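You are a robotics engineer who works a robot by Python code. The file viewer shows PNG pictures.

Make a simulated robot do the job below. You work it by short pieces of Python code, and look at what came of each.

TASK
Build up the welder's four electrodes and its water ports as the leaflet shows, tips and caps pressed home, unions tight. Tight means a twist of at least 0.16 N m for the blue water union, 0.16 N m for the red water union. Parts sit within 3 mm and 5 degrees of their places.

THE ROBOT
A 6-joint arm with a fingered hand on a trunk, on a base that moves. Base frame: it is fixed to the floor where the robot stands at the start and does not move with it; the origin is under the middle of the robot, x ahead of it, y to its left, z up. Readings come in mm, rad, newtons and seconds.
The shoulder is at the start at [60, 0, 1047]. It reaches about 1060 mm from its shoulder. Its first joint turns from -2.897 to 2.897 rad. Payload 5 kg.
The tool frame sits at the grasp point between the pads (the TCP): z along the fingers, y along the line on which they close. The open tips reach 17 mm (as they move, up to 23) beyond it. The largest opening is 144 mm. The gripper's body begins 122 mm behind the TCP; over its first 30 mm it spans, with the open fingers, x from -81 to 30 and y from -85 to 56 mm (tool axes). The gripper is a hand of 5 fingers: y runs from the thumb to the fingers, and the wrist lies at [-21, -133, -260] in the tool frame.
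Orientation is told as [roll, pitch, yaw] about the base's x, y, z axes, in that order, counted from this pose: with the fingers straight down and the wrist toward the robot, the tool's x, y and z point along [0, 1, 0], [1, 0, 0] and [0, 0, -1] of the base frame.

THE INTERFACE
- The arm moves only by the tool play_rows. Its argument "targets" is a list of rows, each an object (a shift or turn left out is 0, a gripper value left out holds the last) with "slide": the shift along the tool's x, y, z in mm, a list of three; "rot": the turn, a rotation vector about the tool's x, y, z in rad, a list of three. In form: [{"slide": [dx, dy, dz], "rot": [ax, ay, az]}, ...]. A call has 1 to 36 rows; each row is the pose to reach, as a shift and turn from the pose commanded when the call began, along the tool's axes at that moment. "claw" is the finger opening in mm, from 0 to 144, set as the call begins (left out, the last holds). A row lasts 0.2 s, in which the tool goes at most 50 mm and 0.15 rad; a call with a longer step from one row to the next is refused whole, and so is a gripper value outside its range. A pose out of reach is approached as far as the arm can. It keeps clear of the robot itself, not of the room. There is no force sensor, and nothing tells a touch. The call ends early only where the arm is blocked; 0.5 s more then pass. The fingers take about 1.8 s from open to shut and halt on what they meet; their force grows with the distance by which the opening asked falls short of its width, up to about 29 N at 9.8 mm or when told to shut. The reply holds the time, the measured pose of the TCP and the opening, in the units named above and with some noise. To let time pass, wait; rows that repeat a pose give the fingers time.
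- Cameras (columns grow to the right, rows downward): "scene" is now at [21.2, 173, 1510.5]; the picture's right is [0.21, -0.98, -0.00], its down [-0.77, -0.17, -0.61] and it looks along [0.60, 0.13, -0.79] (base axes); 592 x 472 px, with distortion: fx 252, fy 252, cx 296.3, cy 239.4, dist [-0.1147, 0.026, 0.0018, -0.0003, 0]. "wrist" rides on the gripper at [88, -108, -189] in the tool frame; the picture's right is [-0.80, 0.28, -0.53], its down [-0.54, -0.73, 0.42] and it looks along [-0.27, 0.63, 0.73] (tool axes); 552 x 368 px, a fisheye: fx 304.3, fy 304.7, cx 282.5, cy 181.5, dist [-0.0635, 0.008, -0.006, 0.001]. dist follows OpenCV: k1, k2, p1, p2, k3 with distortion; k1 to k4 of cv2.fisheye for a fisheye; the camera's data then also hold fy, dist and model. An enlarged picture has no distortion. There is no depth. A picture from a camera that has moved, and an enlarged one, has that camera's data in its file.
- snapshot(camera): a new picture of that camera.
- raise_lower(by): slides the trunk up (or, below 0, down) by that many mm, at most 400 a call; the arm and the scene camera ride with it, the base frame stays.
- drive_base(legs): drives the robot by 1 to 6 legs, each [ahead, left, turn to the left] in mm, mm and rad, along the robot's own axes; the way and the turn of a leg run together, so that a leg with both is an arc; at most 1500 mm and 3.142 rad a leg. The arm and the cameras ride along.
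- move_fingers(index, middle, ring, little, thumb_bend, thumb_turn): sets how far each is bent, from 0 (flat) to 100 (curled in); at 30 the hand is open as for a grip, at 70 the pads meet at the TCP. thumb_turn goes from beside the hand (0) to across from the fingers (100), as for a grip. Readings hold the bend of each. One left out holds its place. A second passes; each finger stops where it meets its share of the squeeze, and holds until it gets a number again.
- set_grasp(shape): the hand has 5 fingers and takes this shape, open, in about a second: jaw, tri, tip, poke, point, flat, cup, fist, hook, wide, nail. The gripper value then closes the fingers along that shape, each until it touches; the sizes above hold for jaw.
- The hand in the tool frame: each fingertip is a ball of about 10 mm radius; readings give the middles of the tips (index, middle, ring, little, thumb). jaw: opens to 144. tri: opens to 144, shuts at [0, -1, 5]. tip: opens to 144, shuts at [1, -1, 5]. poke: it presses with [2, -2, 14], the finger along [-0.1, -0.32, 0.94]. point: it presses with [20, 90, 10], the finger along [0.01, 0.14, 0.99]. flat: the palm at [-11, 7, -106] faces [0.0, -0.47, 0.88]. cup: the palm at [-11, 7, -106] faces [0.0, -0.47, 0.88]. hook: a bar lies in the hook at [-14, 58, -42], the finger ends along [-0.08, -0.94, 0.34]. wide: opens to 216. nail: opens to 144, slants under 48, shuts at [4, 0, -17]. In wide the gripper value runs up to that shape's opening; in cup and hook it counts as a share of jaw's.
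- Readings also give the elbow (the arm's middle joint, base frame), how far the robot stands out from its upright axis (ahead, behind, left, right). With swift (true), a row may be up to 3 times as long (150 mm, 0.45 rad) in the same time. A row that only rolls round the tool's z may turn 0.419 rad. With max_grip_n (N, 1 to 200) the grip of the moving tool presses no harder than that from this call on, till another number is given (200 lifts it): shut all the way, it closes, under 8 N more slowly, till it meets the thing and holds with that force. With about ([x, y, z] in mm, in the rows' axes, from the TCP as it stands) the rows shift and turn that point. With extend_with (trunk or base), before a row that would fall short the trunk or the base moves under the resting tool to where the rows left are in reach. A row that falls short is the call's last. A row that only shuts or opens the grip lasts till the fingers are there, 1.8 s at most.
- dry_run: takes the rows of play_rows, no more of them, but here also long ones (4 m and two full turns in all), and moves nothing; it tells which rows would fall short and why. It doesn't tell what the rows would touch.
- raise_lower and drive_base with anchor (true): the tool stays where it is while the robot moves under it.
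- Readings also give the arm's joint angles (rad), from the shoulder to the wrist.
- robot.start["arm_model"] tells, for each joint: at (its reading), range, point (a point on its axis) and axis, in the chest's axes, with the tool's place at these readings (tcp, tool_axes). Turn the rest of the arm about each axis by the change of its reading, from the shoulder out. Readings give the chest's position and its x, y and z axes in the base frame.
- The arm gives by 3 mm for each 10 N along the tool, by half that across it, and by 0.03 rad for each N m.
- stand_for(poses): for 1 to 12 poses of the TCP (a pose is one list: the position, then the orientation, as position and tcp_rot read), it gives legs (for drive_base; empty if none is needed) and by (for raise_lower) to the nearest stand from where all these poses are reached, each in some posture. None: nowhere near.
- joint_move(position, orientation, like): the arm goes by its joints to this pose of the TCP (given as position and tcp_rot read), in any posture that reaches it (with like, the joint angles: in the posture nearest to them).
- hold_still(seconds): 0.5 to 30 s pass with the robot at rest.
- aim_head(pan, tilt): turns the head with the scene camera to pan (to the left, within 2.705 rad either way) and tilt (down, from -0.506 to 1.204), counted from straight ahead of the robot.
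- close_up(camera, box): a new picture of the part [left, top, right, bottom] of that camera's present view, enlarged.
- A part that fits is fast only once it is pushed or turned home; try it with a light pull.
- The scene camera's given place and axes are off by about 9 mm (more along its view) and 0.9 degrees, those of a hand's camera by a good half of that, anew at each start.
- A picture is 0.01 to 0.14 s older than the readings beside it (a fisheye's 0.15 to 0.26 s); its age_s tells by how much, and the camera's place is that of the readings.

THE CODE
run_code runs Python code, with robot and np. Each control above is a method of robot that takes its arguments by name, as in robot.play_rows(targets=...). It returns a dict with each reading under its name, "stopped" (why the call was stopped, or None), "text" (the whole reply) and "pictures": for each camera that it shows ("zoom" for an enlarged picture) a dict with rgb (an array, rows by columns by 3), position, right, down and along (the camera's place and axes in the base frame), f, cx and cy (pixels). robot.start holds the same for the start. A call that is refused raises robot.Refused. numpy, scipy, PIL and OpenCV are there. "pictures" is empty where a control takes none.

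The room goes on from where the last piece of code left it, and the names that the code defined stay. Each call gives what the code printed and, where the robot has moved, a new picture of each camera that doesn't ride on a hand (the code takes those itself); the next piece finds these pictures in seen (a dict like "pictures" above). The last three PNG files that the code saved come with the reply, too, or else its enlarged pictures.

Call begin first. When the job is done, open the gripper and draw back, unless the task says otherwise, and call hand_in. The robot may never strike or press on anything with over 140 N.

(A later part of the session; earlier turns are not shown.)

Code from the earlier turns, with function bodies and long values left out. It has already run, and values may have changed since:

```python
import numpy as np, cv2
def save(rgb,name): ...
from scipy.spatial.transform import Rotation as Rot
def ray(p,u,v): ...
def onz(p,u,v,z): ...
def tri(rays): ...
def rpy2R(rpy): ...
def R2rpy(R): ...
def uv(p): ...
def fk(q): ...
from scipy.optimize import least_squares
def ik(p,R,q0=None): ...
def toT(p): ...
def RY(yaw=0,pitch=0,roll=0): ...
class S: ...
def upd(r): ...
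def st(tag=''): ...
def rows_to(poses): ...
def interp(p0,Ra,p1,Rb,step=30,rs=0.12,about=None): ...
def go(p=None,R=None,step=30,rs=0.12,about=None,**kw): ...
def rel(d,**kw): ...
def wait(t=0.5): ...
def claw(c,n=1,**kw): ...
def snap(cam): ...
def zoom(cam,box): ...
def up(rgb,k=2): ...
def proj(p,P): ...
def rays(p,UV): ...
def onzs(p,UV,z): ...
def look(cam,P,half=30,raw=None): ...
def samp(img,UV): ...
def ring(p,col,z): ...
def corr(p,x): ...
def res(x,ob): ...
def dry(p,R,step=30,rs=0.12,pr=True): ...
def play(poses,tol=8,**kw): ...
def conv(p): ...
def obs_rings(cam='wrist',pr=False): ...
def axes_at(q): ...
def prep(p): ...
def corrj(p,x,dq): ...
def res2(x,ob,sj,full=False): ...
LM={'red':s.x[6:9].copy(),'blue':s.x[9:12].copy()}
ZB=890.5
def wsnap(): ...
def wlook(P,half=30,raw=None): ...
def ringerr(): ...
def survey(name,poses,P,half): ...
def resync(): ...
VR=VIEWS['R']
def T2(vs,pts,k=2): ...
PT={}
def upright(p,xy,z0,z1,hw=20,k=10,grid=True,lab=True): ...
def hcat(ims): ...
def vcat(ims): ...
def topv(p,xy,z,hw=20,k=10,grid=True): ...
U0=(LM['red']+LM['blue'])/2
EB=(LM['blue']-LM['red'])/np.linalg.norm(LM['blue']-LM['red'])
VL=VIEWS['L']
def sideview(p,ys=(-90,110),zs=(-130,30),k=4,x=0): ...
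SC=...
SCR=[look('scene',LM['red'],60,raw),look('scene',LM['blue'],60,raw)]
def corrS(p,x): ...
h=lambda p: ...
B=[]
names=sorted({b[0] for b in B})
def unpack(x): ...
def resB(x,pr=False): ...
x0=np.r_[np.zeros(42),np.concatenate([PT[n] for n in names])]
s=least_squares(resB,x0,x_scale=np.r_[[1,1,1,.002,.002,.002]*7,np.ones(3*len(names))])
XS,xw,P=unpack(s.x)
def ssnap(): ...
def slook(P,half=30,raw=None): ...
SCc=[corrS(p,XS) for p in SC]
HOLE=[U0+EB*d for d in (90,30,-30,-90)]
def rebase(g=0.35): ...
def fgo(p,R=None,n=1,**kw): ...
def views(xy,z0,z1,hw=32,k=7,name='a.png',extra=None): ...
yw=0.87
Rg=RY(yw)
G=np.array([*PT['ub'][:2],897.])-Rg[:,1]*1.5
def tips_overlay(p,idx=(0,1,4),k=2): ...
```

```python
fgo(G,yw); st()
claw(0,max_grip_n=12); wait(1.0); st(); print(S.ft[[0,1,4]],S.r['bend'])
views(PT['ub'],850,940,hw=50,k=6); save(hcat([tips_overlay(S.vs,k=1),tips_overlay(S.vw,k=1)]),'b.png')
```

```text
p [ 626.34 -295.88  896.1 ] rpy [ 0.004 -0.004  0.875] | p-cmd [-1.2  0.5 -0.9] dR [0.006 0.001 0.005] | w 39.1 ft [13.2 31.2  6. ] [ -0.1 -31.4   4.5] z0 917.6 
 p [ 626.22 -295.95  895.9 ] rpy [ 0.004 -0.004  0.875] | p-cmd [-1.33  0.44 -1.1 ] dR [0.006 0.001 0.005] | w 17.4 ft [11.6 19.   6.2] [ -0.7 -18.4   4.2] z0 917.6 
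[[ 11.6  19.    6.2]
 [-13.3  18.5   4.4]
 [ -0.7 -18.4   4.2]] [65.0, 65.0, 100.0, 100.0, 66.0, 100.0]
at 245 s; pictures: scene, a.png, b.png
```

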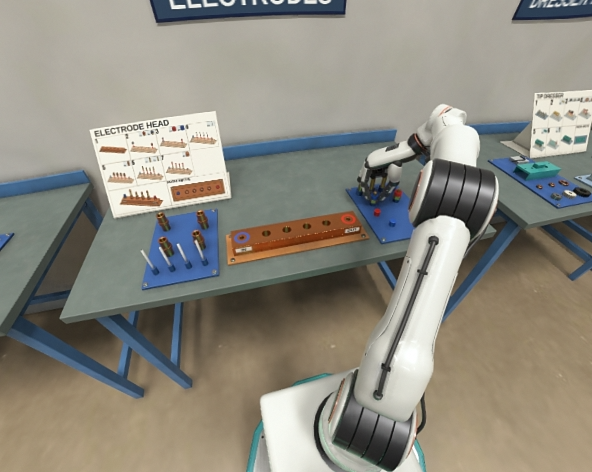

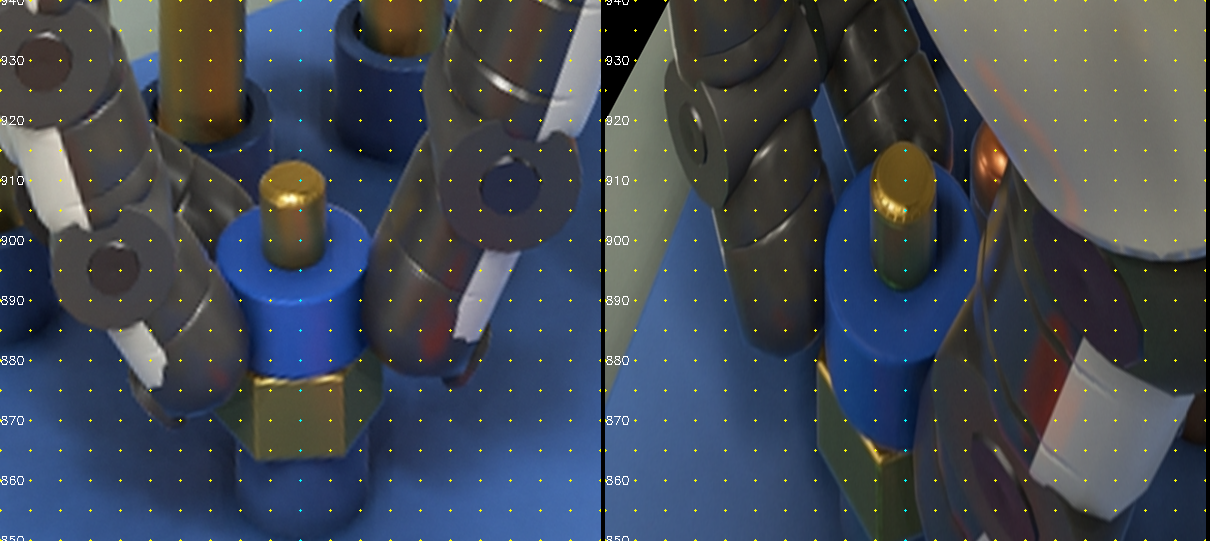

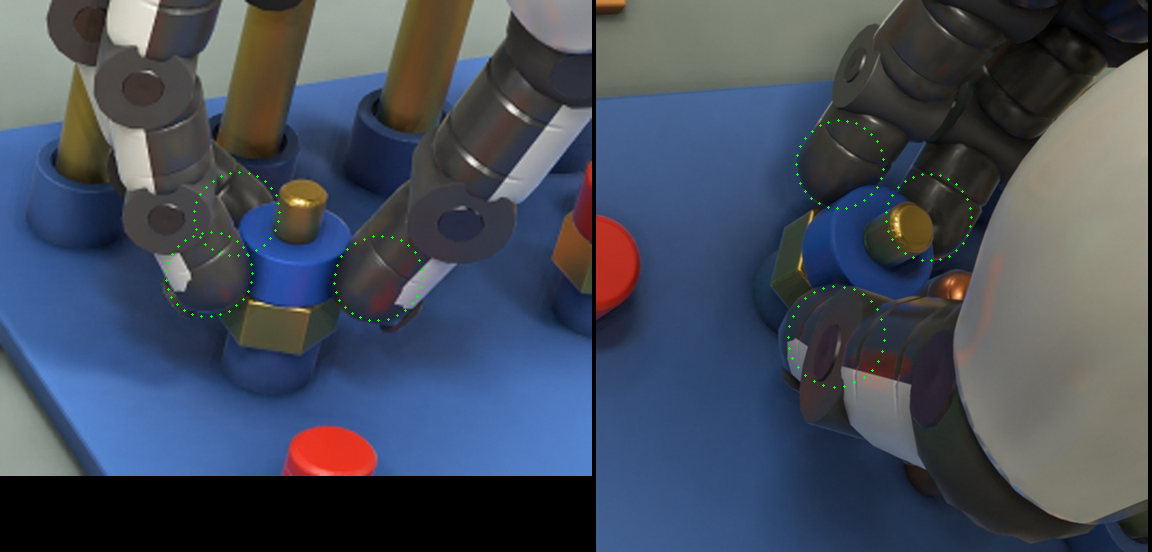

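```python
rel([0,0,20],step=3); st()
rel([0,0,50],step=10); wait(); st(); print(S.ft[[0,1,4]])
C=S.p+S.R@np.array([0,3,0]); views(C,S.p[2]-55,S.p[2]+25,hw=30,k=9); print(np.degrees(S.az))
```

```text
p [ 626.74 -296.63  917.2 ] rpy [ 0.002 -0.004  0.875] | p-cmd [-0.81 -0.25  0.2 ] dR [ 0.004 -0.001  0.005] | w 16.1 ft [13.1 18.9  6.2] [ -0.3 -17.3   4.6] z0 917.6 
 p [ 627.83 -296.14  968.8 ] rpy [ 0.004 -0.004  0.875] | p-cmd [0.29 0.25 1.8 ] dR [0.006 0.001 0.005] | w 16.1 ft [11.8 19.3  5.8] [ -0.3 -17.3   4.6] z0 917.6 
[[ 11.8  19.3   5.8]
 [-13.3  19.7   5.3]
 [ -0.3 -17.3   4.6]]
[-34.923  13.301]
at 249 s; pictures: scene, a.png
```

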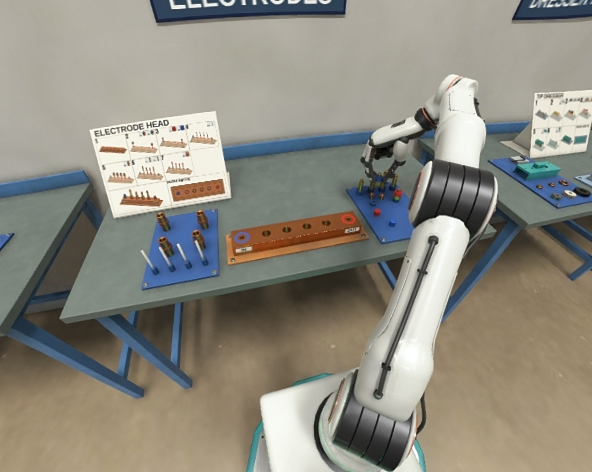

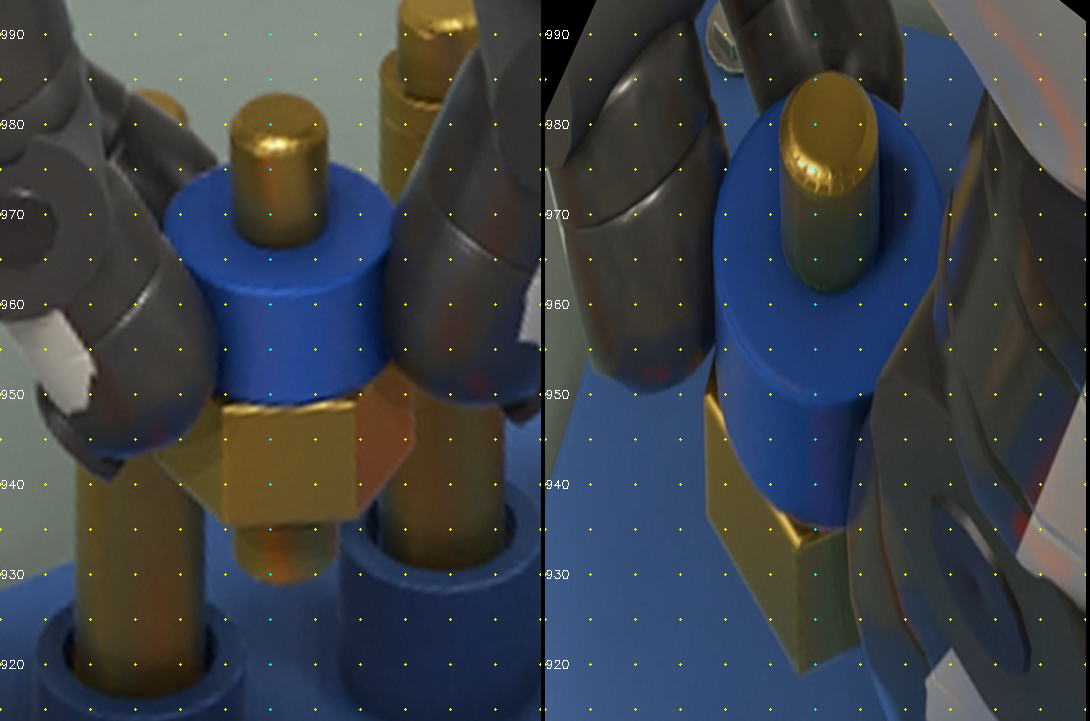

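```python
# bodies of revolution: cyl=(r,z0,z1,use_edges); circ=(r,z,part) ; origin = bottom centre
MOD={'union':dict(cyl=[(5.75,0,12,1),(14.5,12,25,0),(13,25,37.3,1),(5.4,37.3,48.5,1)],circ=[(5.2,0,'front'),(13,25,'front'),(12.8,37.3,'full'),(5.4,37.3,'front'),(4.9,49.2,'back')],H=49.5),
     'port':dict(cyl=[],circ=[(21,0,'full'),(15,0,'full'),(6.6,0,'full')],H=0)}
def axis(x): a=np.array([x[3],x[4],1.]); return a/np.linalg.norm(a)
def segdist(P,D,L,A,B_):
    # distance between rays P+t*D (0<t<L) and segment A-B (sampled)
    best=np.full(len(P),1e9)
    for f in np.linspace(0,1,max(2,int(np.linalg.norm(B_-A)/4)+1)):
        Q=A+(B_-A)*f; t=np.clip(((Q-P)*D).sum(1),0,L); best=np.minimum(best,np.linalg.norm(P+D*t[:,None]-Q,axis=1))
    return best
def finger_caps():
    C=[]; W=lambda v:S.p+S.R@np.array(v,float)
    for i in ((0,1) if S.r['shape'] in('tri','jaw') else (0,)):
        a=S.ft[i]; b=a+[0,15,-18]; c=b+[0,12,-31]; d=c+[0,-3,-60]
        C+=[(W(a),W(b),11),(W(b),W(c),13),(W(c),W(d),14)]
    a=S.ft[4]+[0,0,1.5]; b=a+[0,-12,-25]; c=b+[0,-9,-48]; d=np.array([0,-38,-115.])
    C+=[(W(a),W(b),12.5),(W(b),W(b+[0,-1,-2]),17),(W(b),W(c),15),(W(c+[0,3,-18]),W(d),25)]
    return C
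def hidden(P,cam,bodies,caps):
    D=cam-P; L=np.linalg.norm(D,axis=1); D=D/L[:,None]; hid=np.zeros(len(P),bool)
    ts=np.arange(0.6,130,0.8)
    for m,x,mar in bodies:
        a=axis(x); Q=P[:,None,:]+D[:,None,:]*ts[None,:,None]-x[:3]; z=Q@a; rr=np.sqrt(np.maximum((Q**2).sum(-1)-z*z,0))
        for r,z0,z1,_ in m['cyl']: hid|=((rr<r-0.25+mar)&(z>z0+0.1-mar)&(z<z1-0.1+mar)).any(1)
    for A,B_,r in caps: hid|=segdist(P,D,L,A,B_)<r
    return hid
def epts(m,x,cam):
    a=axis(x); o=x[:3]; d=cam-o; d=d-a*(d@a); dist=np.linalg.norm(d); f=d/dist; e=np.cross(a,f); P=[];Tn=[]
    for r,z0,z1,use in m['cyl']:
        if not use: continue
        zs=np.arange(z0+1,z1-0.7,0.8)[:,None]
        for sg in (1,-1):
            P.append(o+a*zs+r*(sg*e*np.sqrt(1-(r/dist)**2)+f*r/dist)); Tn.append(np.tile(a,(len(zs),1)))
    for r,z,part in m['circ']:
        n=int(r*(6 if part=='full' else 2.6)); t={'full':np.linspace(0,2*np.pi,n,endpoint=False),'front':np.linspace(-1.3,1.3,n),'back':np.linspace(-1.3,1.3,n)+np.pi}[part][:,None]
        P.append(o+a*z+r*(np.cos(t)*f+np.sin(t)*e)); Tn.append(-np.sin(t)*f+np.cos(t)*e)
    return np.vstack(P),np.vstack(Tn)
def pxmm(v,P):
    d=P-v['position']; return v['f']/(d@v['along'])
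def profiles(v,m,x,others,caps,w):
    P,Tn=epts(m,x,v['position']); hid=hidden(P,v['position'],[(m,x,0)]+others,caps)
    uv=proj(v,P); t=proj(v,P+0.2*Tn)-uv; t/=np.linalg.norm(t,axis=1)[:,None]; n=np.c_[-t[:,1],t[:,0]]; k=pxmm(v,P.mean(0))
    if 'sm' not in v: v['sm']=np.sqrt(cv2.GaussianBlur(v['rgb'].astype(np.float32),(0,0),max(0.8,0.12*k))+8)*16
    ds=np.arange(-w-0.2,w+0.21,0.1); g=0
    for tt in (-0.4,0,0.4):
        Q=(uv[:,None,:]+(n[:,None,:]*ds[None,:,None]+t[:,None,:]*tt)*k).astype(np.float32)
        g=g+cv2.remap(v['sm'],Q[...,0],Q[...,1],cv2.INTER_LINEAR,borderMode=cv2.BORDER_REPLICATE)/3
    G=np.linalg.norm(g[:,4:]-g[:,:-4],axis=-1); H,W=v['rgb'].shape[:2]
    ok=~hid&(uv[:,0]>3)&(uv[:,0]<W-4)&(uv[:,1]>3)&(uv[:,1]<H-4)
    return dict(uv=uv,n=n,k=k,G=G,ds=ds[2:-2],ok=ok)
def coarse(pr,w):
    G=pr['G'][pr['ok']]; n=pr['n'][pr['ok']]; G=G/(G+12); sh=np.arange(-w,w+.01,0.2); A,B_=np.meshgrid(sh,sh); D=np.c_[A.ravel(),B_.ravel()]; D=D[np.linalg.norm(D,axis=1)<=w]
    if len(G)<8: return np.zeros(2)
    idx=np.clip(np.round((n@D.T-pr['ds'][0])/0.1).astype(int),0,G.shape[1]-1); sc=np.take_along_axis(G,idx,1).mean(0)-0.002*(D**2).sum(1)
    return D[np.argmax(sc)]
def pick(pr,shift,sig):
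    d0=pr['n']@shift; Gs=pr['G']; pk=np.zeros_like(Gs,bool); pk[:,1:-1]=(Gs[:,1:-1]>=Gs[:,:-2])&(Gs[:,1:-1]>=Gs[:,2:])
    sc=pk*Gs/(Gs+12)*np.exp(-0.5*((pr['ds'][None]-d0[:,None])/sig)**2); j=sc.argmax(1); g=Gs[np.arange(len(j)),j]
    wt=pr['ok']*(sc.max(1)>0.08)*g/(g+12)
    return pr['uv']+pr['n']*(pr['ds'][j]*pr['k'])[:,None],wt
def fit(m,x0,vs,others=(),caps=None,w=2.5,prior=(3,3,3,.05,.05),vsig=0.0):
    caps=finger_caps() if caps is None else caps; x0=np.array(x0,float); x=x0.copy(); others=list(others)
    for it,sig in enumerate((0.7,0.5,0.35,0.3)):
        D=[]
        for v in vs:
            pr=profiles(v,m,x,others,caps,w+1 if it==0 else 1.5); sh=coarse(pr,w) if it==0 else np.zeros(2); D.append((v,pr,*pick(pr,sh,sig)))
        def rs(y):
            out=[(((proj(v,epts(m,y,v['position'])[0])-tg)*pr['n']).sum(1)/pr['k'])*np.sqrt(wt)/0.3 for v,pr,tg,wt in D]
            return np.concatenate(out+[(y-x0)/np.array(prior)*1.5])
        s=least_squares(rs,x,x_scale=[1,1,1,.02,.02],loss='soft_l1'); x=s.x
    S.fq=[(int((wt>0.2).sum()),int(pr['ok'].sum())) for v,pr,tg,wt in D]
    return x
def shiftcam(v,d): q=dict(v); q['position']=v['position']+d; return q
def register(v,bodies,others=(),caps=None,w=2.5):
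    # shift the camera across its view so that fixed bodies sit at their known places
    caps=finger_caps() if caps is None else caps; tot=np.zeros(3); C=np.mean([x[:3]+[0,0,m['H']/2] for m,x in bodies],0)
    d=C-v['position']; d/=np.linalg.norm(d); a=np.cross(d,[0,0,1.]); a/=np.linalg.norm(a); b=np.cross(d,a); y=np.zeros(2); v0=v
    for it,sig in enumerate((0.7,0.4,0.3)):
        prs=[profiles(v,m,x,list(others)+[(m2,x2,0) for m2,x2 in bodies if x2 is not x],caps,w+1 if it==0 else 1.5) for m,x in bodies]
        pr={k:np.concatenate([p[k] for p in prs]) for k in ('uv','n','G','ok')}; pr['k']=prs[0]['k']; pr['ds']=prs[0]['ds']
        tg,wt=pick(pr,coarse(pr,w) if it==0 else np.zeros(2),sig); P=np.vstack([epts(m,x,v['position'])[0] for m,x in bodies])
        s=least_squares(lambda y:np.r_[((proj(shiftcam(v0,a*y[0]+b*y[1]),P)-tg)*pr['n']).sum(1)/pr['k']*np.sqrt(wt)/0.3,y/1.0],y,loss='soft_l1'); y=s.x
        v=shiftcam(v0,a*y[0]+b*y[1])
    v['reg']=(y.round(2),int((wt>0.2).sum())); return v
def overlay(v,bodies,caps=None,k=1.3):
    caps=finger_caps() if caps is None else caps; im=up(v['rgb'],k).copy()
    for j,(m,x) in enumerate(bodies):
        P,_=epts(m,x,v['position']); hid=hidden(P,v['position'],[(m2,x2,0) for m2,x2 in bodies],caps)
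        for (a,b),hh in list(zip((proj(v,P)+.5)*k-.5,hid))[::2]:
            if not hh: cv2.circle(im,(int(round(a*4)),int(round(b*4))),3,(0,255,0) if j==0 else (0,255,255),-1,cv2.LINE_AA,2)
    return im
def X(p,t=(0,0)): return np.array([*p,*t],float)
def held_x():
    a=S.R@S.ha; return X(S.p+S.R@S.hp,a[:2]/a[2])
def set_held(x): S.hp=S.R.T@(x[:3]-S.p); S.ha=S.R.T@axis(x)
x=fit(MOD['union'],X([C[0],C[1]-1.5,932]),[S.vs,S.vw]); print(x,S.fq); set_held(x); print(S.hp,S.ha)
save(hcat([overlay(v,[(MOD['union'],x)]) for v in (S.vs,S.vw)]),'a.png')
```

```text
[ 630.863 -296.523  930.882   -0.018    0.029] [(116, 119), (103, 104)]
[-2.724  1.496 37.913] [ 0.036  0.015 -0.999]
at 249 s; pictures: a.png
```

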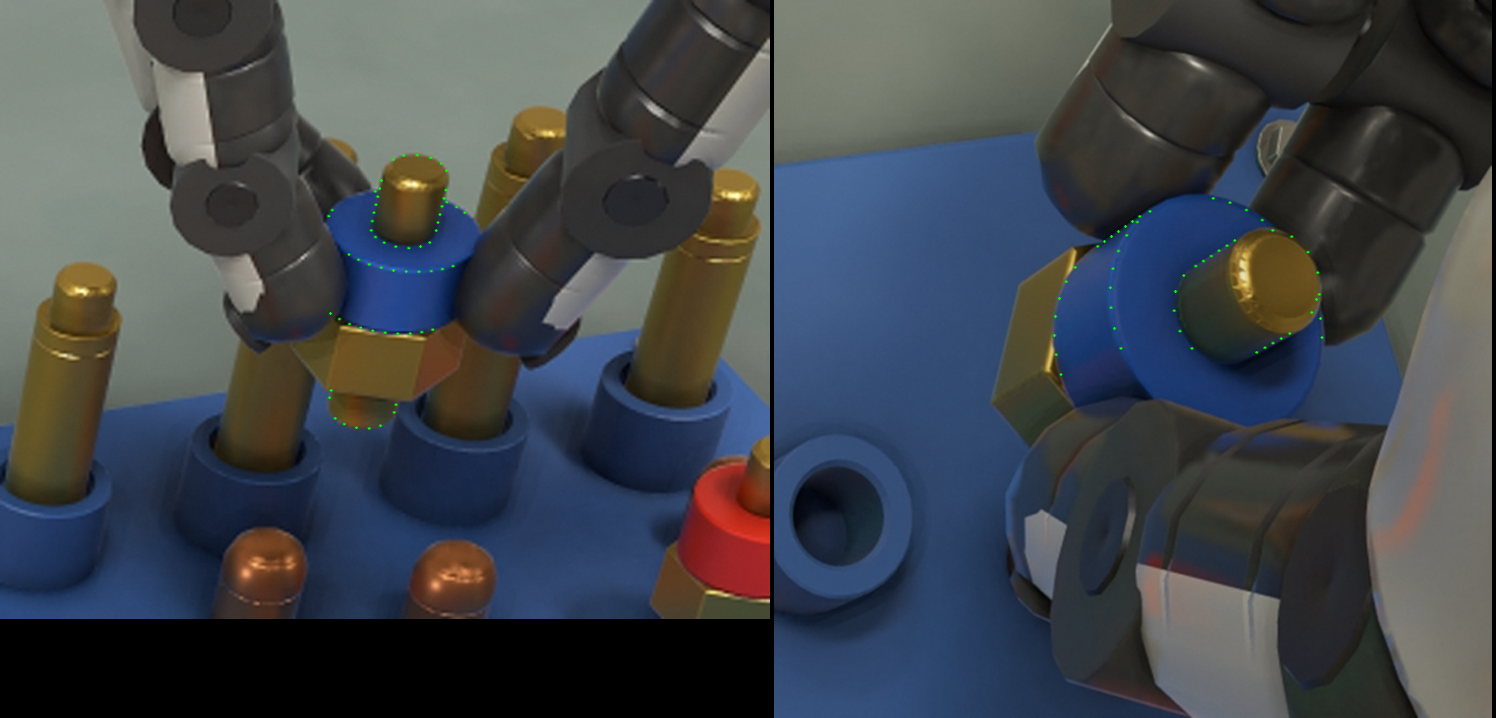

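```python
def pose_for(P,yaw,tilt=(0,0)):
    R=RY(yaw); a=R@S.ha; b=axis([0,0,0,*tilt]); c=np.cross(a,b); R=Rot.from_rotvec(c/max(np.linalg.norm(c),1e-12)*np.arcsin(np.linalg.norm(c))).as_matrix()@R
    return np.array(P,float)-R@S.hp,R
def place(P,yaw,tilt=(0,0),**kw):
    p,R=pose_for(P,yaw,tilt); fgo(p,R,about=S.hp,**kw); S.yaw=yaw
def measure(part,targets,others=(),name='a.png',update=0.0,w=2.5,half=None,pr=True,x0=None):
    m=MOD[part]; x0=held_x() if x0 is None else x0; tb=[(MOD[n],x) for n,x in targets]
    lo=min([x0[2]]+[x[2]+mm['H']-10 for mm,x in tb[:1]]); hi=x0[2]+m['H']
    C=np.array([x0[0],x0[1],(lo+hi)/2]); half=half or max(36,(hi-lo)*0.55+8)
    vs=[slook(C,half),wlook(C,half*0.9)]
    ot=[(mm,x,0) for mm,x in tb]+list(others)
    if tb: vs=[register(v,tb,[(m,x0,1.5)]+list(others)) for v in vs]
    x=fit(m,x0,vs,ot,w=w); S.vs,S.vw=vs; S.x=x
    if pr: print('part',x[:3].round(2),'tilt deg',np.degrees(x[3:]).round(1),'| vs held',(x-x0)[:3].round(1),'| off',((x-tb[0][1])[:3].round(2) if tb else ''),S.fq,[v.get('reg') for v in vs])
    if name: save(hcat([overlay(v,[(m,x)]+tb,k=1.15) for v in vs]),name)
    if update:
        hp,ha=S.hp.copy(),S.ha.copy(); set_held(x); S.hp=hp+update*(S.hp-hp); S.ha=ha+update*(S.ha-ha); S.ha/=np.linalg.norm(S.ha)
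    return x
PB=np.array([552.25,156.3,ZB]); PR=np.array([545.6,-163.45,ZB])
place([600,-250,960],0.87,step=20); place([570,100,940],1.3,step=25,rs=0.08); rebase()
place(PB+[0,0,15],1.4,step=10,rs=0.06); st(); rebase()
x=measure('union',[('port',X(PB))],update=1)
```

```text
p [547.81 155.4  943.3 ] rpy [ 0.039 -0.016  1.405] | p-cmd [-2.77  0.9  -0.16] dR [0.001 0.002 0.005] | w 16.6 ft [11.7 17.5  4.5] [  0.  -19.6   4. ] z0 916.9 
part [549.44 158.98 907.99] tilt deg [ 1.3 -1.7] | vs held [0.1 1.7 2.6] | off [-2.81  2.68 17.49] [(122, 124), (103, 104)] [(array([-0.04, -0.11]), 202), (array([ 0.14, -0.46]), 107)]
at 257 s; pictures: scene, a.png
```

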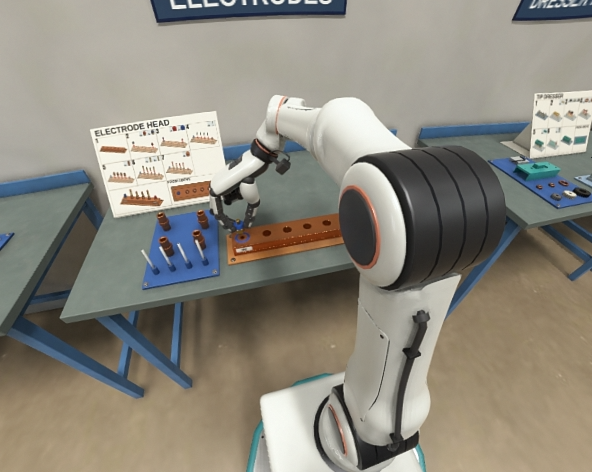

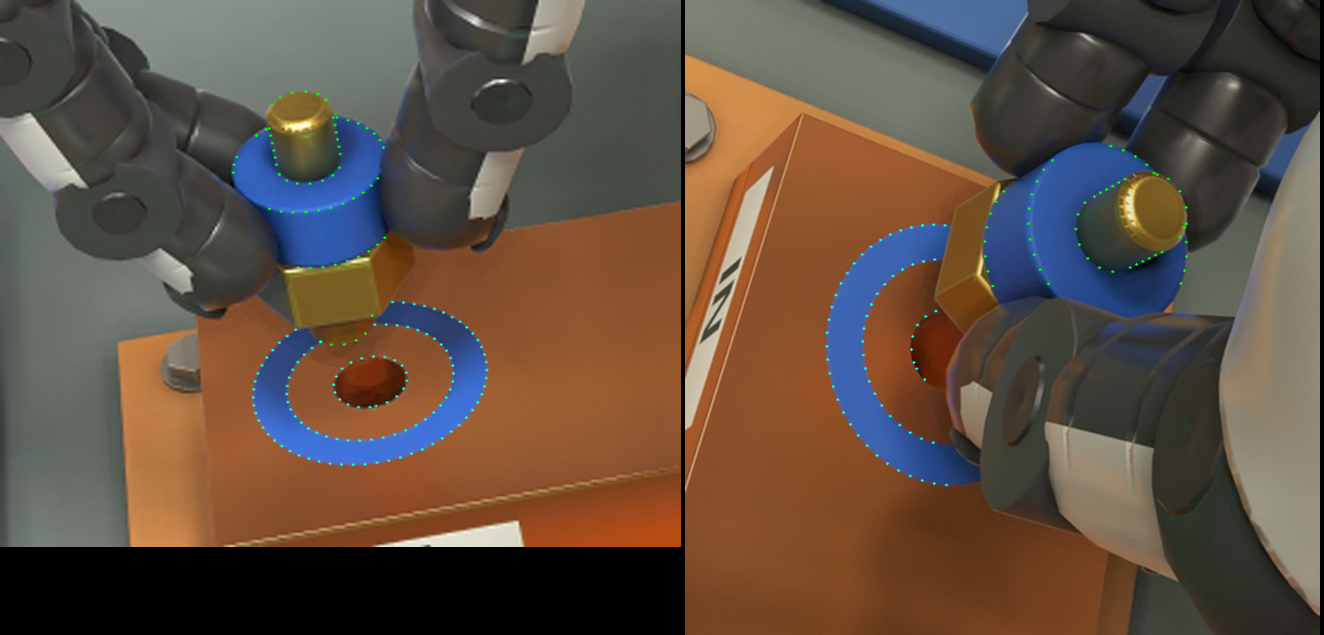

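```python
for vs in ([VR[1]],[VR[3]],[SCc[0]],[VR[3],SCc[0]]):
    xx=fit(MOD['union'],X([*PT['ur'][:2],859.9]),vs,[(dict(cyl=[(11,-3,12,0)]),X([*PT['ur'][:2],859.9]),0)],caps=[]); print(xx[:3],np.degrees(xx[3:]),S.fq)
for vs in ([S.vs],[S.vw]):
    xx=fit(MOD['union'],x,vs); print(xx[:3],np.degrees(xx[3:]),S.fq)
print(S.hp,S.ha)
save(hcat([upright(v,PB,880,965,25,9) for v in (S.vs,S.vw)]),'a.png')
```

```text
[ 626.178 -384.131  864.118] [-0.87  -0.041] [(185, 187)]
[ 626.829 -385.042  861.506] [-2.667  1.054] [(173, 176)]
[ 628.696 -386.119  860.051] [-1.985  0.409] [(170, 176)]
[ 627.19  -385.137  861.141] [-2.222  0.792] [(168, 176), (174, 176)]
[549.528 159.079 908.691] [ 0.12  -1.779] [(127, 127)]
[548.334 158.926 909.382] [ 1.883 -2.754] [(111, 111)]
[-2.397  3.238 35.302] [ 0.012 -0.01  -1.   ]
at 257 s; pictures: a.png
```

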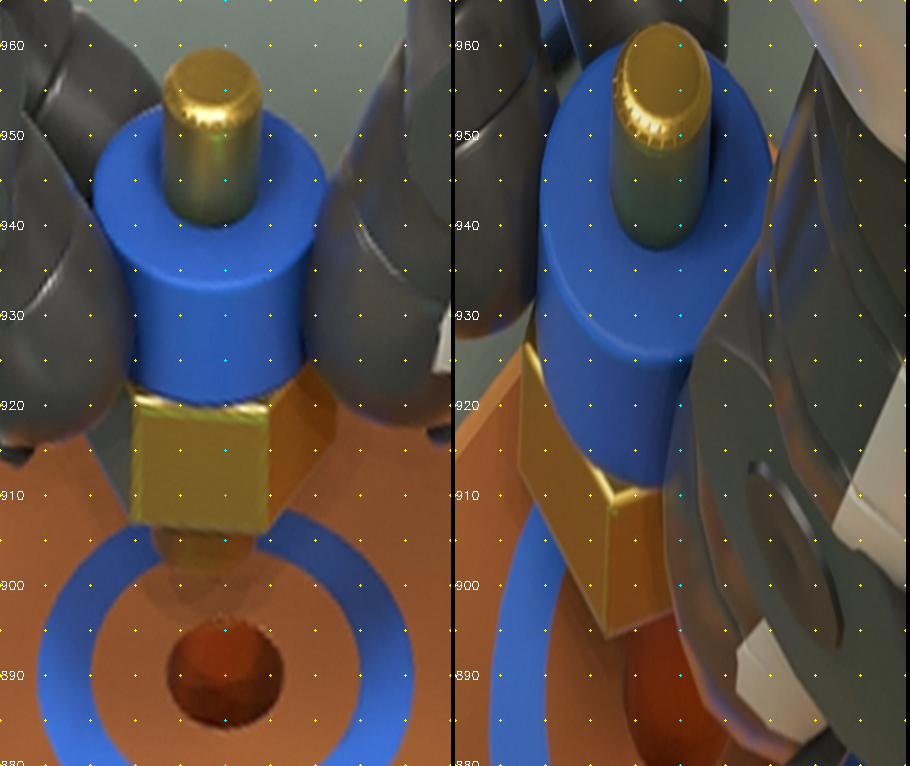

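```python
def fitdims(mk,d0,inst,sig0,others=lambda x:[],iters=(0.6,0.5,0.35,0.3)):
    # inst: list of (view, x); upright parts; each gets a small shift across the view
    d=np.array(d0,float); sh=np.zeros((len(inst),2))
    def ab(v,x):
        q=x[:3]-v['position']; q/=np.linalg.norm(q); a=np.cross(q,[0,0,1.]); a/=np.linalg.norm(a); return np.array([a,np.cross(q,a)])
    for it,sig in enumerate(iters):
        m=mk(d); D=[]
        for (v,x),s_ in zip(inst,sh):
            vv=shiftcam(v,s_@ab(v,x)); pr=profiles(vv,m,x,others(x),[],3.0 if it==0 else 1.5); D.append((pr,*pick(pr,coarse(pr,2.0) if it==0 else np.zeros(2),sig)))
        def rs(y):
            m2=mk(y[:len(d)]); out=[]
            for (v,x),s_,(pr,tg,wt) in zip(inst,y[len(d):].reshape(-1,2),D):
                P=epts2(m,m2,x,v['position']); out.append(((proj(shiftcam(v,s_@ab(v,x)),P)-tg)*pr['n']).sum(1)/pr['k']*np.sqrt(wt)/0.2)
            return np.concatenate(out+[y[len(d):]/0.7,(y[:len(d)]-d0)/sig0])
        s=least_squares(rs,np.r_[d,sh.ravel()],loss='soft_l1'); d=s.x[:len(d)]; sh=s.x[len(d):].reshape(-1,2)
    return d,[shiftcam(v,s_@ab(v,x)) for (v,x),s_ in zip(inst,sh)]
def epts2(m,m2,x,cam):
    a=axis(x); o=x[:3]; d=cam-o; d=d-a*(d@a); dist=np.linalg.norm(d); f=d/dist; e=np.cross(a,f); P=[]
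    for (r_,z0,z1,use),(r,_,_,_) in zip(m['cyl'],m2['cyl']):
        if not use: continue
        zs=np.arange(z0+1,z1-0.7,0.8)[:,None]
        for sg in (1,-1): P.append(o+a*zs+r*(sg*e*np.sqrt(1-(r/dist)**2)+f*r/dist))
    for (r_,_,part),(r,z,_) in zip(m['circ'],m2['circ']):
        n=int(r_*(6 if part=='full' else 2.6)); t={'full':np.linspace(0,2*np.pi,n,endpoint=False),'front':np.linspace(-1.3,1.3,n),'back':np.linspace(-1.3,1.3,n)+np.pi}[part][:,None]
        P.append(o+a*z+r*(np.cos(t)*f+np.sin(t)*e))
    return np.vstack(P)
def mkU(d):
    rc,zc0,zc1,rcb,rn,zn0,rt,zf,rf=d
    return dict(cyl=[(5.75,0,12,1),(14.5,12,zc0-0.5,0),(rc,zc0,zc1,1),(rn,zn0,48.5,1)],circ=[(5.2,0.6,'front'),(rc,zc0,'front'),(rcb,zc1,'back'),(rf,zf,'front'),(rn,zn0,'front'),(rt,49.2,'back')],H=49.5)
inst=[(v,X([*PT[n][:2],859.9])) for v,n in ((VR[0],'ub'),(VR[1],'ur'),(VR[2],'ub'),(VR[3],'ub'),(VR[3],'ur'),(SCc[0],'ub'),(SCc[0],'ur'))]
d,vv=fitdims(mkU,np.array([13,25.5,37.5,12.9,5.4,37.7,4.9,37.3,12.8]),inst,np.ones(9)*0.7,others=lambda x:[(dict(cyl=[(11,-3,12,0)]),x,0)]); print(d)
MOD['union']=mkU(d)
for vs in ([VR[1]],[VR[3]],[SCc[0]],[VR[3],SCc[0]]):
    xx=fit(MOD['union'],X([*PT['ur'][:2],859.9]),vs,[(dict(cyl=[(11,-3,12,0)]),X([*PT['ur'][:2],859.9]),0)],caps=[]); print(xx[:3],np.degrees(xx[3:]),S.fq)
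x=measure('union',[('port',X(PB))],update=1); print(S.hp,S.ha)
```

```text
[12.931 25.209 38.288 12.8    5.319 37.865  5.198 37.424 12.884]
[ 626.304 -384.165  861.853] [ 0.124 -0.591] [(178, 179)]
[ 626.889 -385.175  859.789] [-0.75   0.178] [(165, 168)]
[ 629.061 -386.453  858.299] [-0.304 -1.016] [(151, 155)]
[ 626.043 -384.254  860.434] [-0.271 -0.706] [(165, 168), (151, 155)]
part [548.5  158.77 907.71] tilt deg [ 2.6 -1.4] | vs held [-0.9 -0.2 -0.3] | off [-3.75  2.47 17.21] [(121, 124), (108, 108)] [(array([-0.05, -0.31]), 218), (array([ 0.14, -0.46]), 112)]
[-1.513  2.871 35.61 ] [-0.011 -0.001 -1.   ]
at 257 s; pictures: a.png
```

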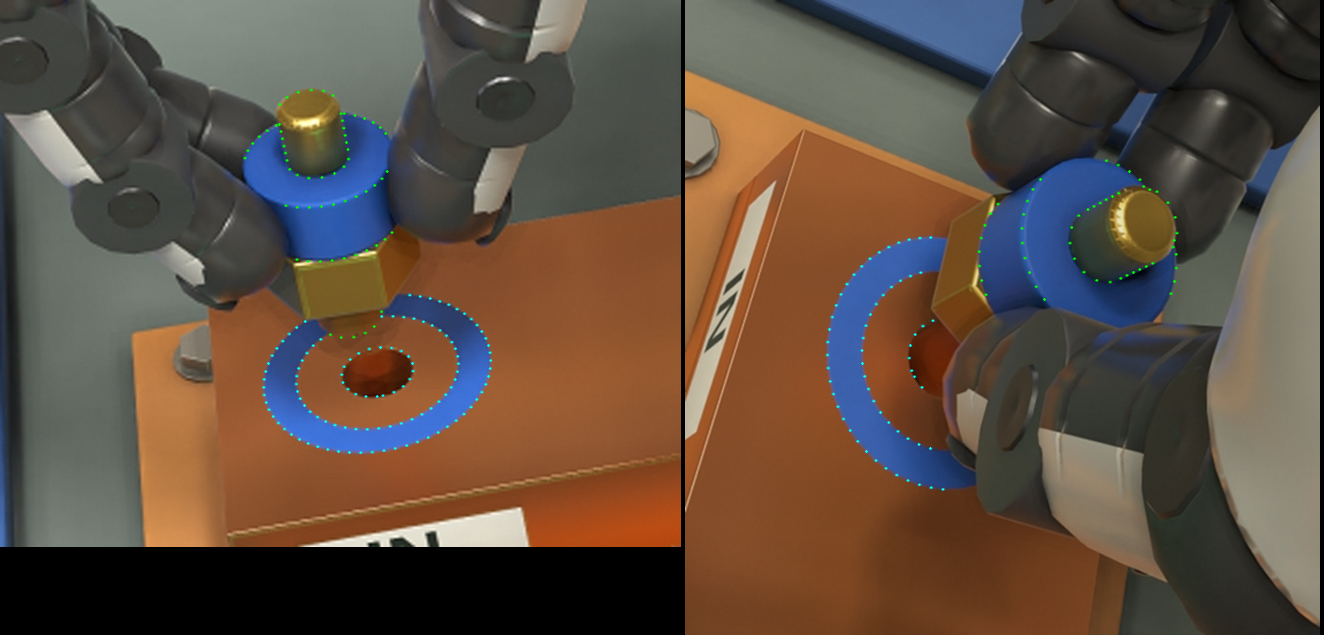

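```python
def align(part,P,yaw,targets,others=(),tol=0.6,n=6,name='a.png',upd_=0.5,ttol=1.5,**kw):
    P=np.array(P,float); off=np.zeros(3)
    for i in range(n):
        place(P+off,yaw,step=4,rs=0.03)
        x=measure(part,targets,others,name=None,update=upd_,**kw); e=x[:3]-P
        if np.hypot(*e[:2])<tol and abs(e[2])<1.6 and np.degrees(np.hypot(*x[3:]))<ttol: break
        rebase(0.5)
    if name: save(hcat([overlay(v,[(MOD[part],x)]+[(MOD[n_],x_) for n_,x_ in targets],k=1.15) for v in (S.vs,S.vw)]),name)
    st(); return x
place(PB+[0,0,10],1.4,step=4,rs=0.03); rebase()
x=align('union',PB+[0,0,3],1.4,[('port',X(PB))]); print(S.hp,S.ha)
```

```text
part [550.94 157.06 893.99] tilt deg [-0.6 -0.3] | vs held [-1.9  0.1 -0.4] | off [-1.31  0.76  3.49] [(118, 118), (106, 107)] [(array([ 0.01, -0.22]), 170), (array([ 0.25, -0.9 ]), 100)]
part [552.59 156.53 892.66] tilt deg [0.4 0.3] | vs held [ 1.1  0.3 -0.4] | off [0.34 0.23 2.16] [(110, 111), (100, 100)] [(array([-0.01, -0.23]), 154), (array([ 0.58, -0.2 ]), 87)]
 p [550.31 153.68 928.9 ] rpy [-0.004  0.     1.397] | p-cmd [-0.66 -0.21 -0.41] dR [ 0.005  0.004 -0.003] | w 16.6 ft [11.7 17.5  4.5] [  0.8 -19.    4.1] z0 916.9 
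[-1.074  2.977 36.029] [-0.01   0.001 -1.   ]
at 261 s; pictures: scene, a.png
```

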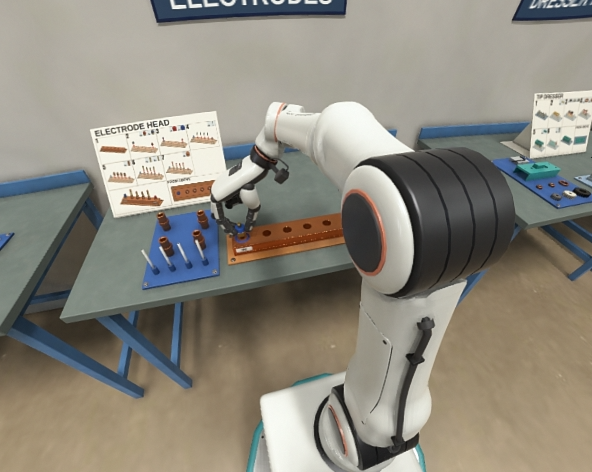

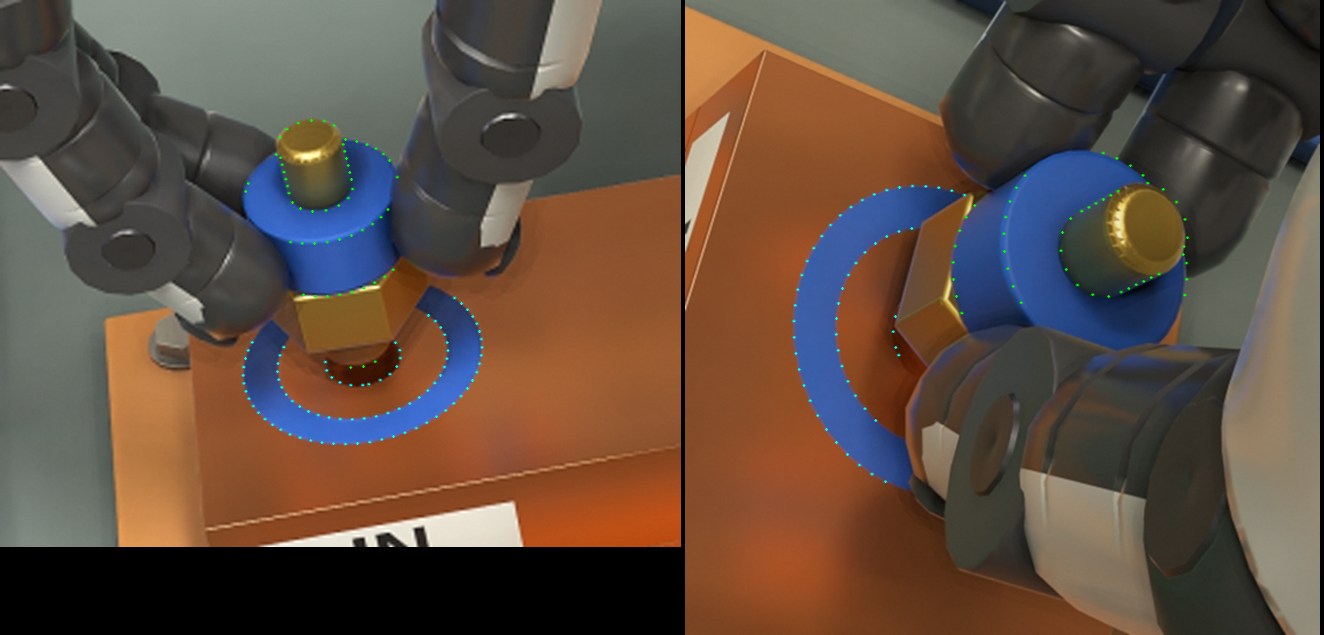

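```python
def descend(part,targets,steps,others=(),lim=2.0,name='a.png',**kw):
    x=S.x; z0=x[2]-S.cp[2]
    for dz in steps:
        xg=x.copy(); xg[2]-=dz*0.7
        rel([0,0,-dz],step=1.0); wait(0.5)
        x=measure(part,targets,others,name=None,x0=xg,pr=False,**kw); lag=x[2]-S.cp[2]-z0
        print('off',(x-targets[0][1])[:3].round(1),'tilt',np.degrees(x[3:]).round(1),'lag %.1f'%lag,'arm',(S.p-S.cp).round(1),'in hand',(S.R.T@(x[:3]-S.p)).round(1),S.fq[0][0],S.fq[1][0])
        if lag>lim: break
    if name: save(hcat([overlay(v,[(MOD[part],x)]+[(MOD[n_],x_) for n_,x_ in targets],k=1.15) for v in (S.vs,S.vw)]),name)
    return x
x=descend('union',[('port',X(PB))],[3,2,2,2,2,2,1.5,1.5])
```

```text
off [-0.5  0.1  0. ] tilt [-0.1 -0.4] lag 0.9 arm [ 0.9 -0.2  0.8] in hand [ 0.9  2.5 36.6] 119 106
off [ 0.4 -0.4 -1.6] tilt [ 0.3 -0.4] lag 1.2 arm [ 0.1 -1.5 -0.4] in hand [-0.7  3.8 35. ] 121 108
off [ 0.2 -0.1 -3. ] tilt [-0.2 -0.5] lag 1.9 arm [-0.1 -1.2  0.3] in hand [-0.7  3.8 35.1] 121 110
off [ 0.2 -0.1 -5.4] tilt [ 0.3 -0.8] lag 1.5 arm [ 1.4 -0.5  0.7] in hand [ 0.7  2.9 35.9] 120 109
off [ 0.1  0.2 -7.5] tilt [-0.  -0.9] lag 1.3 arm [1.3 0.4 0.3] in hand [ 0.6  2.2 35.6] 117 107
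off [ 0.2  0.6 -8.5] tilt [-0.  -0.8] lag 2.3 arm [-0.1 -1.2  1.4] in hand [-0.6  4.4 35.7] 116 109
at 269 s; pictures: scene, a.png
```

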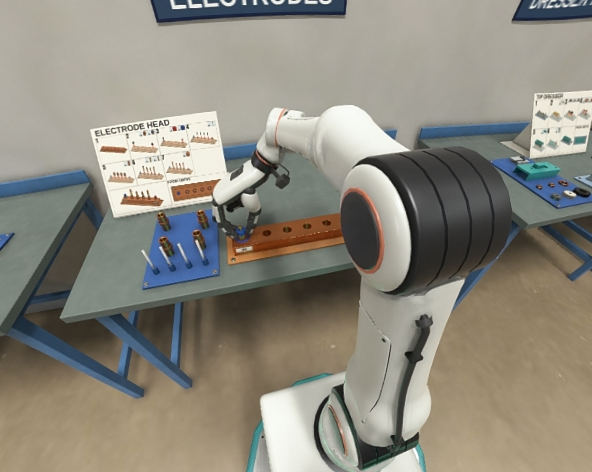

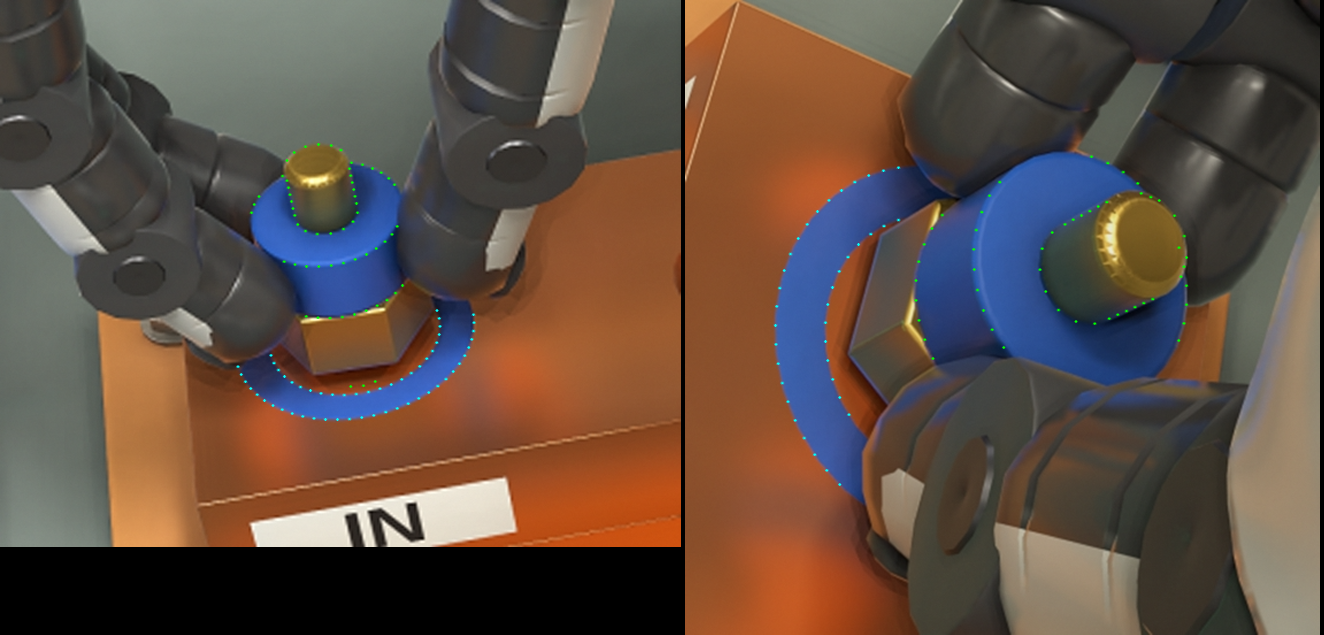

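```python
MOD['port']['cyl']=[(30,-34,-0.2,0)]
x=descend('union',[('port',X(PB))],[1.5,1.5,1.5],lim=1.8)
```

```text
off [ 0.   0.5 -8.5] tilt [ 0.2 -0.6] lag 1.5 arm [-0.1 -1.2  2.7] in hand [-0.6  4.3 35.5] 105 106
off [-0.3  0.3 -8.6] tilt [ 0.5 -0.4] lag 2.9 arm [-0.2 -1.1  3.9] in hand [-0.3  3.9 35.3] 103 104
at 271 s; pictures: scene, a.png
```

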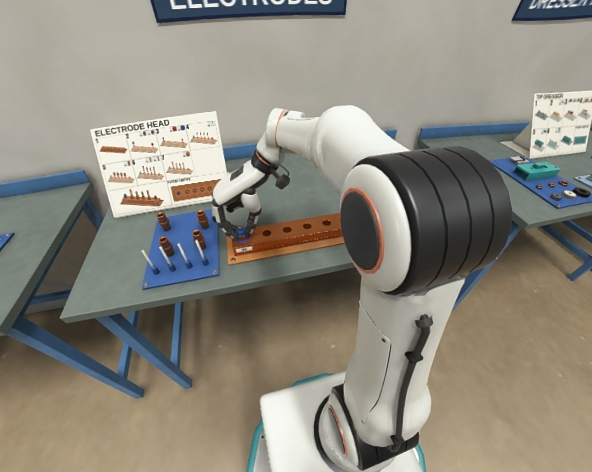

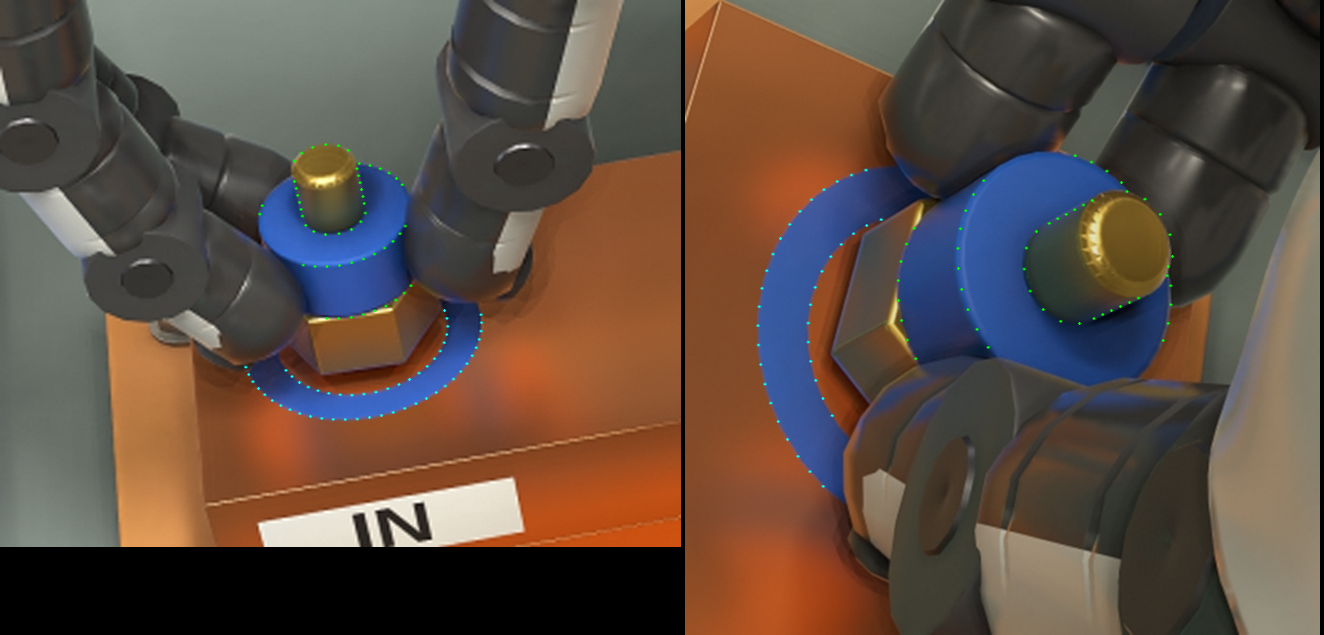

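```python
def hexangle(vs,x,caps=None):
    caps=finger_caps() if caps is None else caps; ths=np.arange(0,60,1.0); sc=np.zeros(len(ths))
    for v in vs:
        if 'sm' not in v: profiles(v,MOD['union'],x,[],caps,1.5)
        cam=v['position']; allP=[];allT=[];ids=[]
        for j,th in enumerate(ths):
            a=np.radians(th+60*np.arange(7)); Vx=np.c_[x[0]+14.9*np.cos(a),x[1]+14.9*np.sin(a),np.full(7,x[2]+12.1)]
            for i in range(6):
                nrm=(Vx[i]+Vx[i+1])/2-[x[0],x[1],Vx[0,2]]
                if nrm@(cam-Vx[i])<=0: continue
                f=np.linspace(.05,.95,10)[:,None]
                for P,Tn in ((Vx[i]*(1-f)+Vx[i+1]*f,Vx[i+1]-Vx[i]),(Vx[i]+f*[0,0,12.],np.array([0,0,1.])),(Vx[i+1]+f*[0,0,12.],np.array([0,0,1.]))):
                    allP.append(P); allT.append(np.tile(Tn/np.linalg.norm(Tn),(10,1))); ids+=[j]*10
        P=np.vstack(allP);Tn=np.vstack(allT);ids=np.array(ids); ok=~hidden(P,cam,[],caps)
        uv=proj(v,P); t=proj(v,P+0.2*Tn)-uv; t/=np.linalg.norm(t,axis=1)[:,None]; n=np.c_[-t[:,1],t[:,0]]*pxmm(v,P[0])*0.35
        g=np.nan_to_num(np.linalg.norm(samp(v['sm'],uv+n)-samp(v['sm'],uv-n),axis=1)); g=g/(g+15)
        sc+=np.bincount(ids,g*ok,len(ths))/np.maximum(np.bincount(ids,ok,len(ths)),15)
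    return ths[sc.argmax()],round(sc.max()/np.median(sc),2)
def turn(P,ang,dz=0,rs=0.07,**kw):
    n=int(np.ceil(abs(ang)/rs)); P=np.array([P[0],P[1],0.]); ps=[]
    for k in range(1,n+1):
        Rz=Rot.from_euler('z',ang*k/n).as_matrix(); ps.append((P+Rz@(S.cp-P)+[0,0,dz*k/n],Rz@S.cR))
    play(ps,**kw); S.yaw+=ang
def ucheck(P,name=None):
    x=measure('union',[('port',X(P))],name=name,x0=X([P[0],P[1],S.x[2]]),pr=False)
    print('yaw %.0f'%np.degrees(R2rpy(S.R)[2]),'hex',hexangle([S.vs,S.vw],X([P[0],P[1],x[2]])),'off',(x[:3]-P).round(1),'tilt',np.degrees(x[3:]).round(1),'arm',(S.p-S.cp).round(1),Rot.from_matrix(S.R@S.cR.T).as_rotvec().round(3),'w',S.w,S.ft[[0,1,4]].round(0).tolist())
    return x
rel([0,0,1.5]); wait(); ucheck(PB)
for i in range(4):
    turn(PB,-0.3,-0.1); wait(); x=ucheck(PB,'a.png')
```

```text
yaw 80 hex (np.float64(27.0), np.float64(1.66)) off [-0.3  0.4 -8.6] tilt [ 0.5 -0.5] arm [-0.2 -1.2  2.6] [ 0.003 -0.    -0.003] w 17.0 [[12.0, 17.0, 5.0], [-13.0, 20.0, 5.0], [-0.0, -19.0, 4.0]]
yaw 63 hex (np.float64(13.0), np.float64(1.68)) off [-0.1  0.3 -8.4] tilt [ 0.1 -0.5] arm [0.2 0.2 3.3] [ 0.002 -0.001  0.003] w 16.2 [[12.0, 17.0, 5.0], [-12.0, 19.0, 4.0], [-1.0, -19.0, 4.0]]
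yaw 46 hex (np.float64(54.0), np.float64(1.57)) off [-0.4  0.  -7.9] tilt [-0.3 -0.2] arm [-0.3  1.2  2.8] [ 0.007 -0.002 -0.001] w 16.2 [[12.0, 17.0, 5.0], [-14.0, 19.0, 5.0], [-0.0, -19.0, 4.0]]
yaw 29 hex (np.float64(36.0), np.float64(1.5)) off [ 0.2 -0.  -8.2] tilt [-0.8  0.1] arm [-0.2  0.3  2.4] [ 0.006 -0.002 -0.001] w 17.4 [[12.0, 17.0, 5.0], [-14.0, 19.0, 5.0], [-0.0, -19.0, 4.0]]
yaw 11 hex (np.float64(18.0), np.float64(1.4)) off [ 0.1  0.2 -8. ] tilt [-0.7 -0.2] arm [0.3 0.1 2.4] [-0.003 -0.005 -0.003] w 17.5 [[12.0, 17.0, 5.0], [-14.0, 19.0, 5.0], [-0.0, -19.0, 4.0]]
at 280 s; pictures: scene, a.png
```

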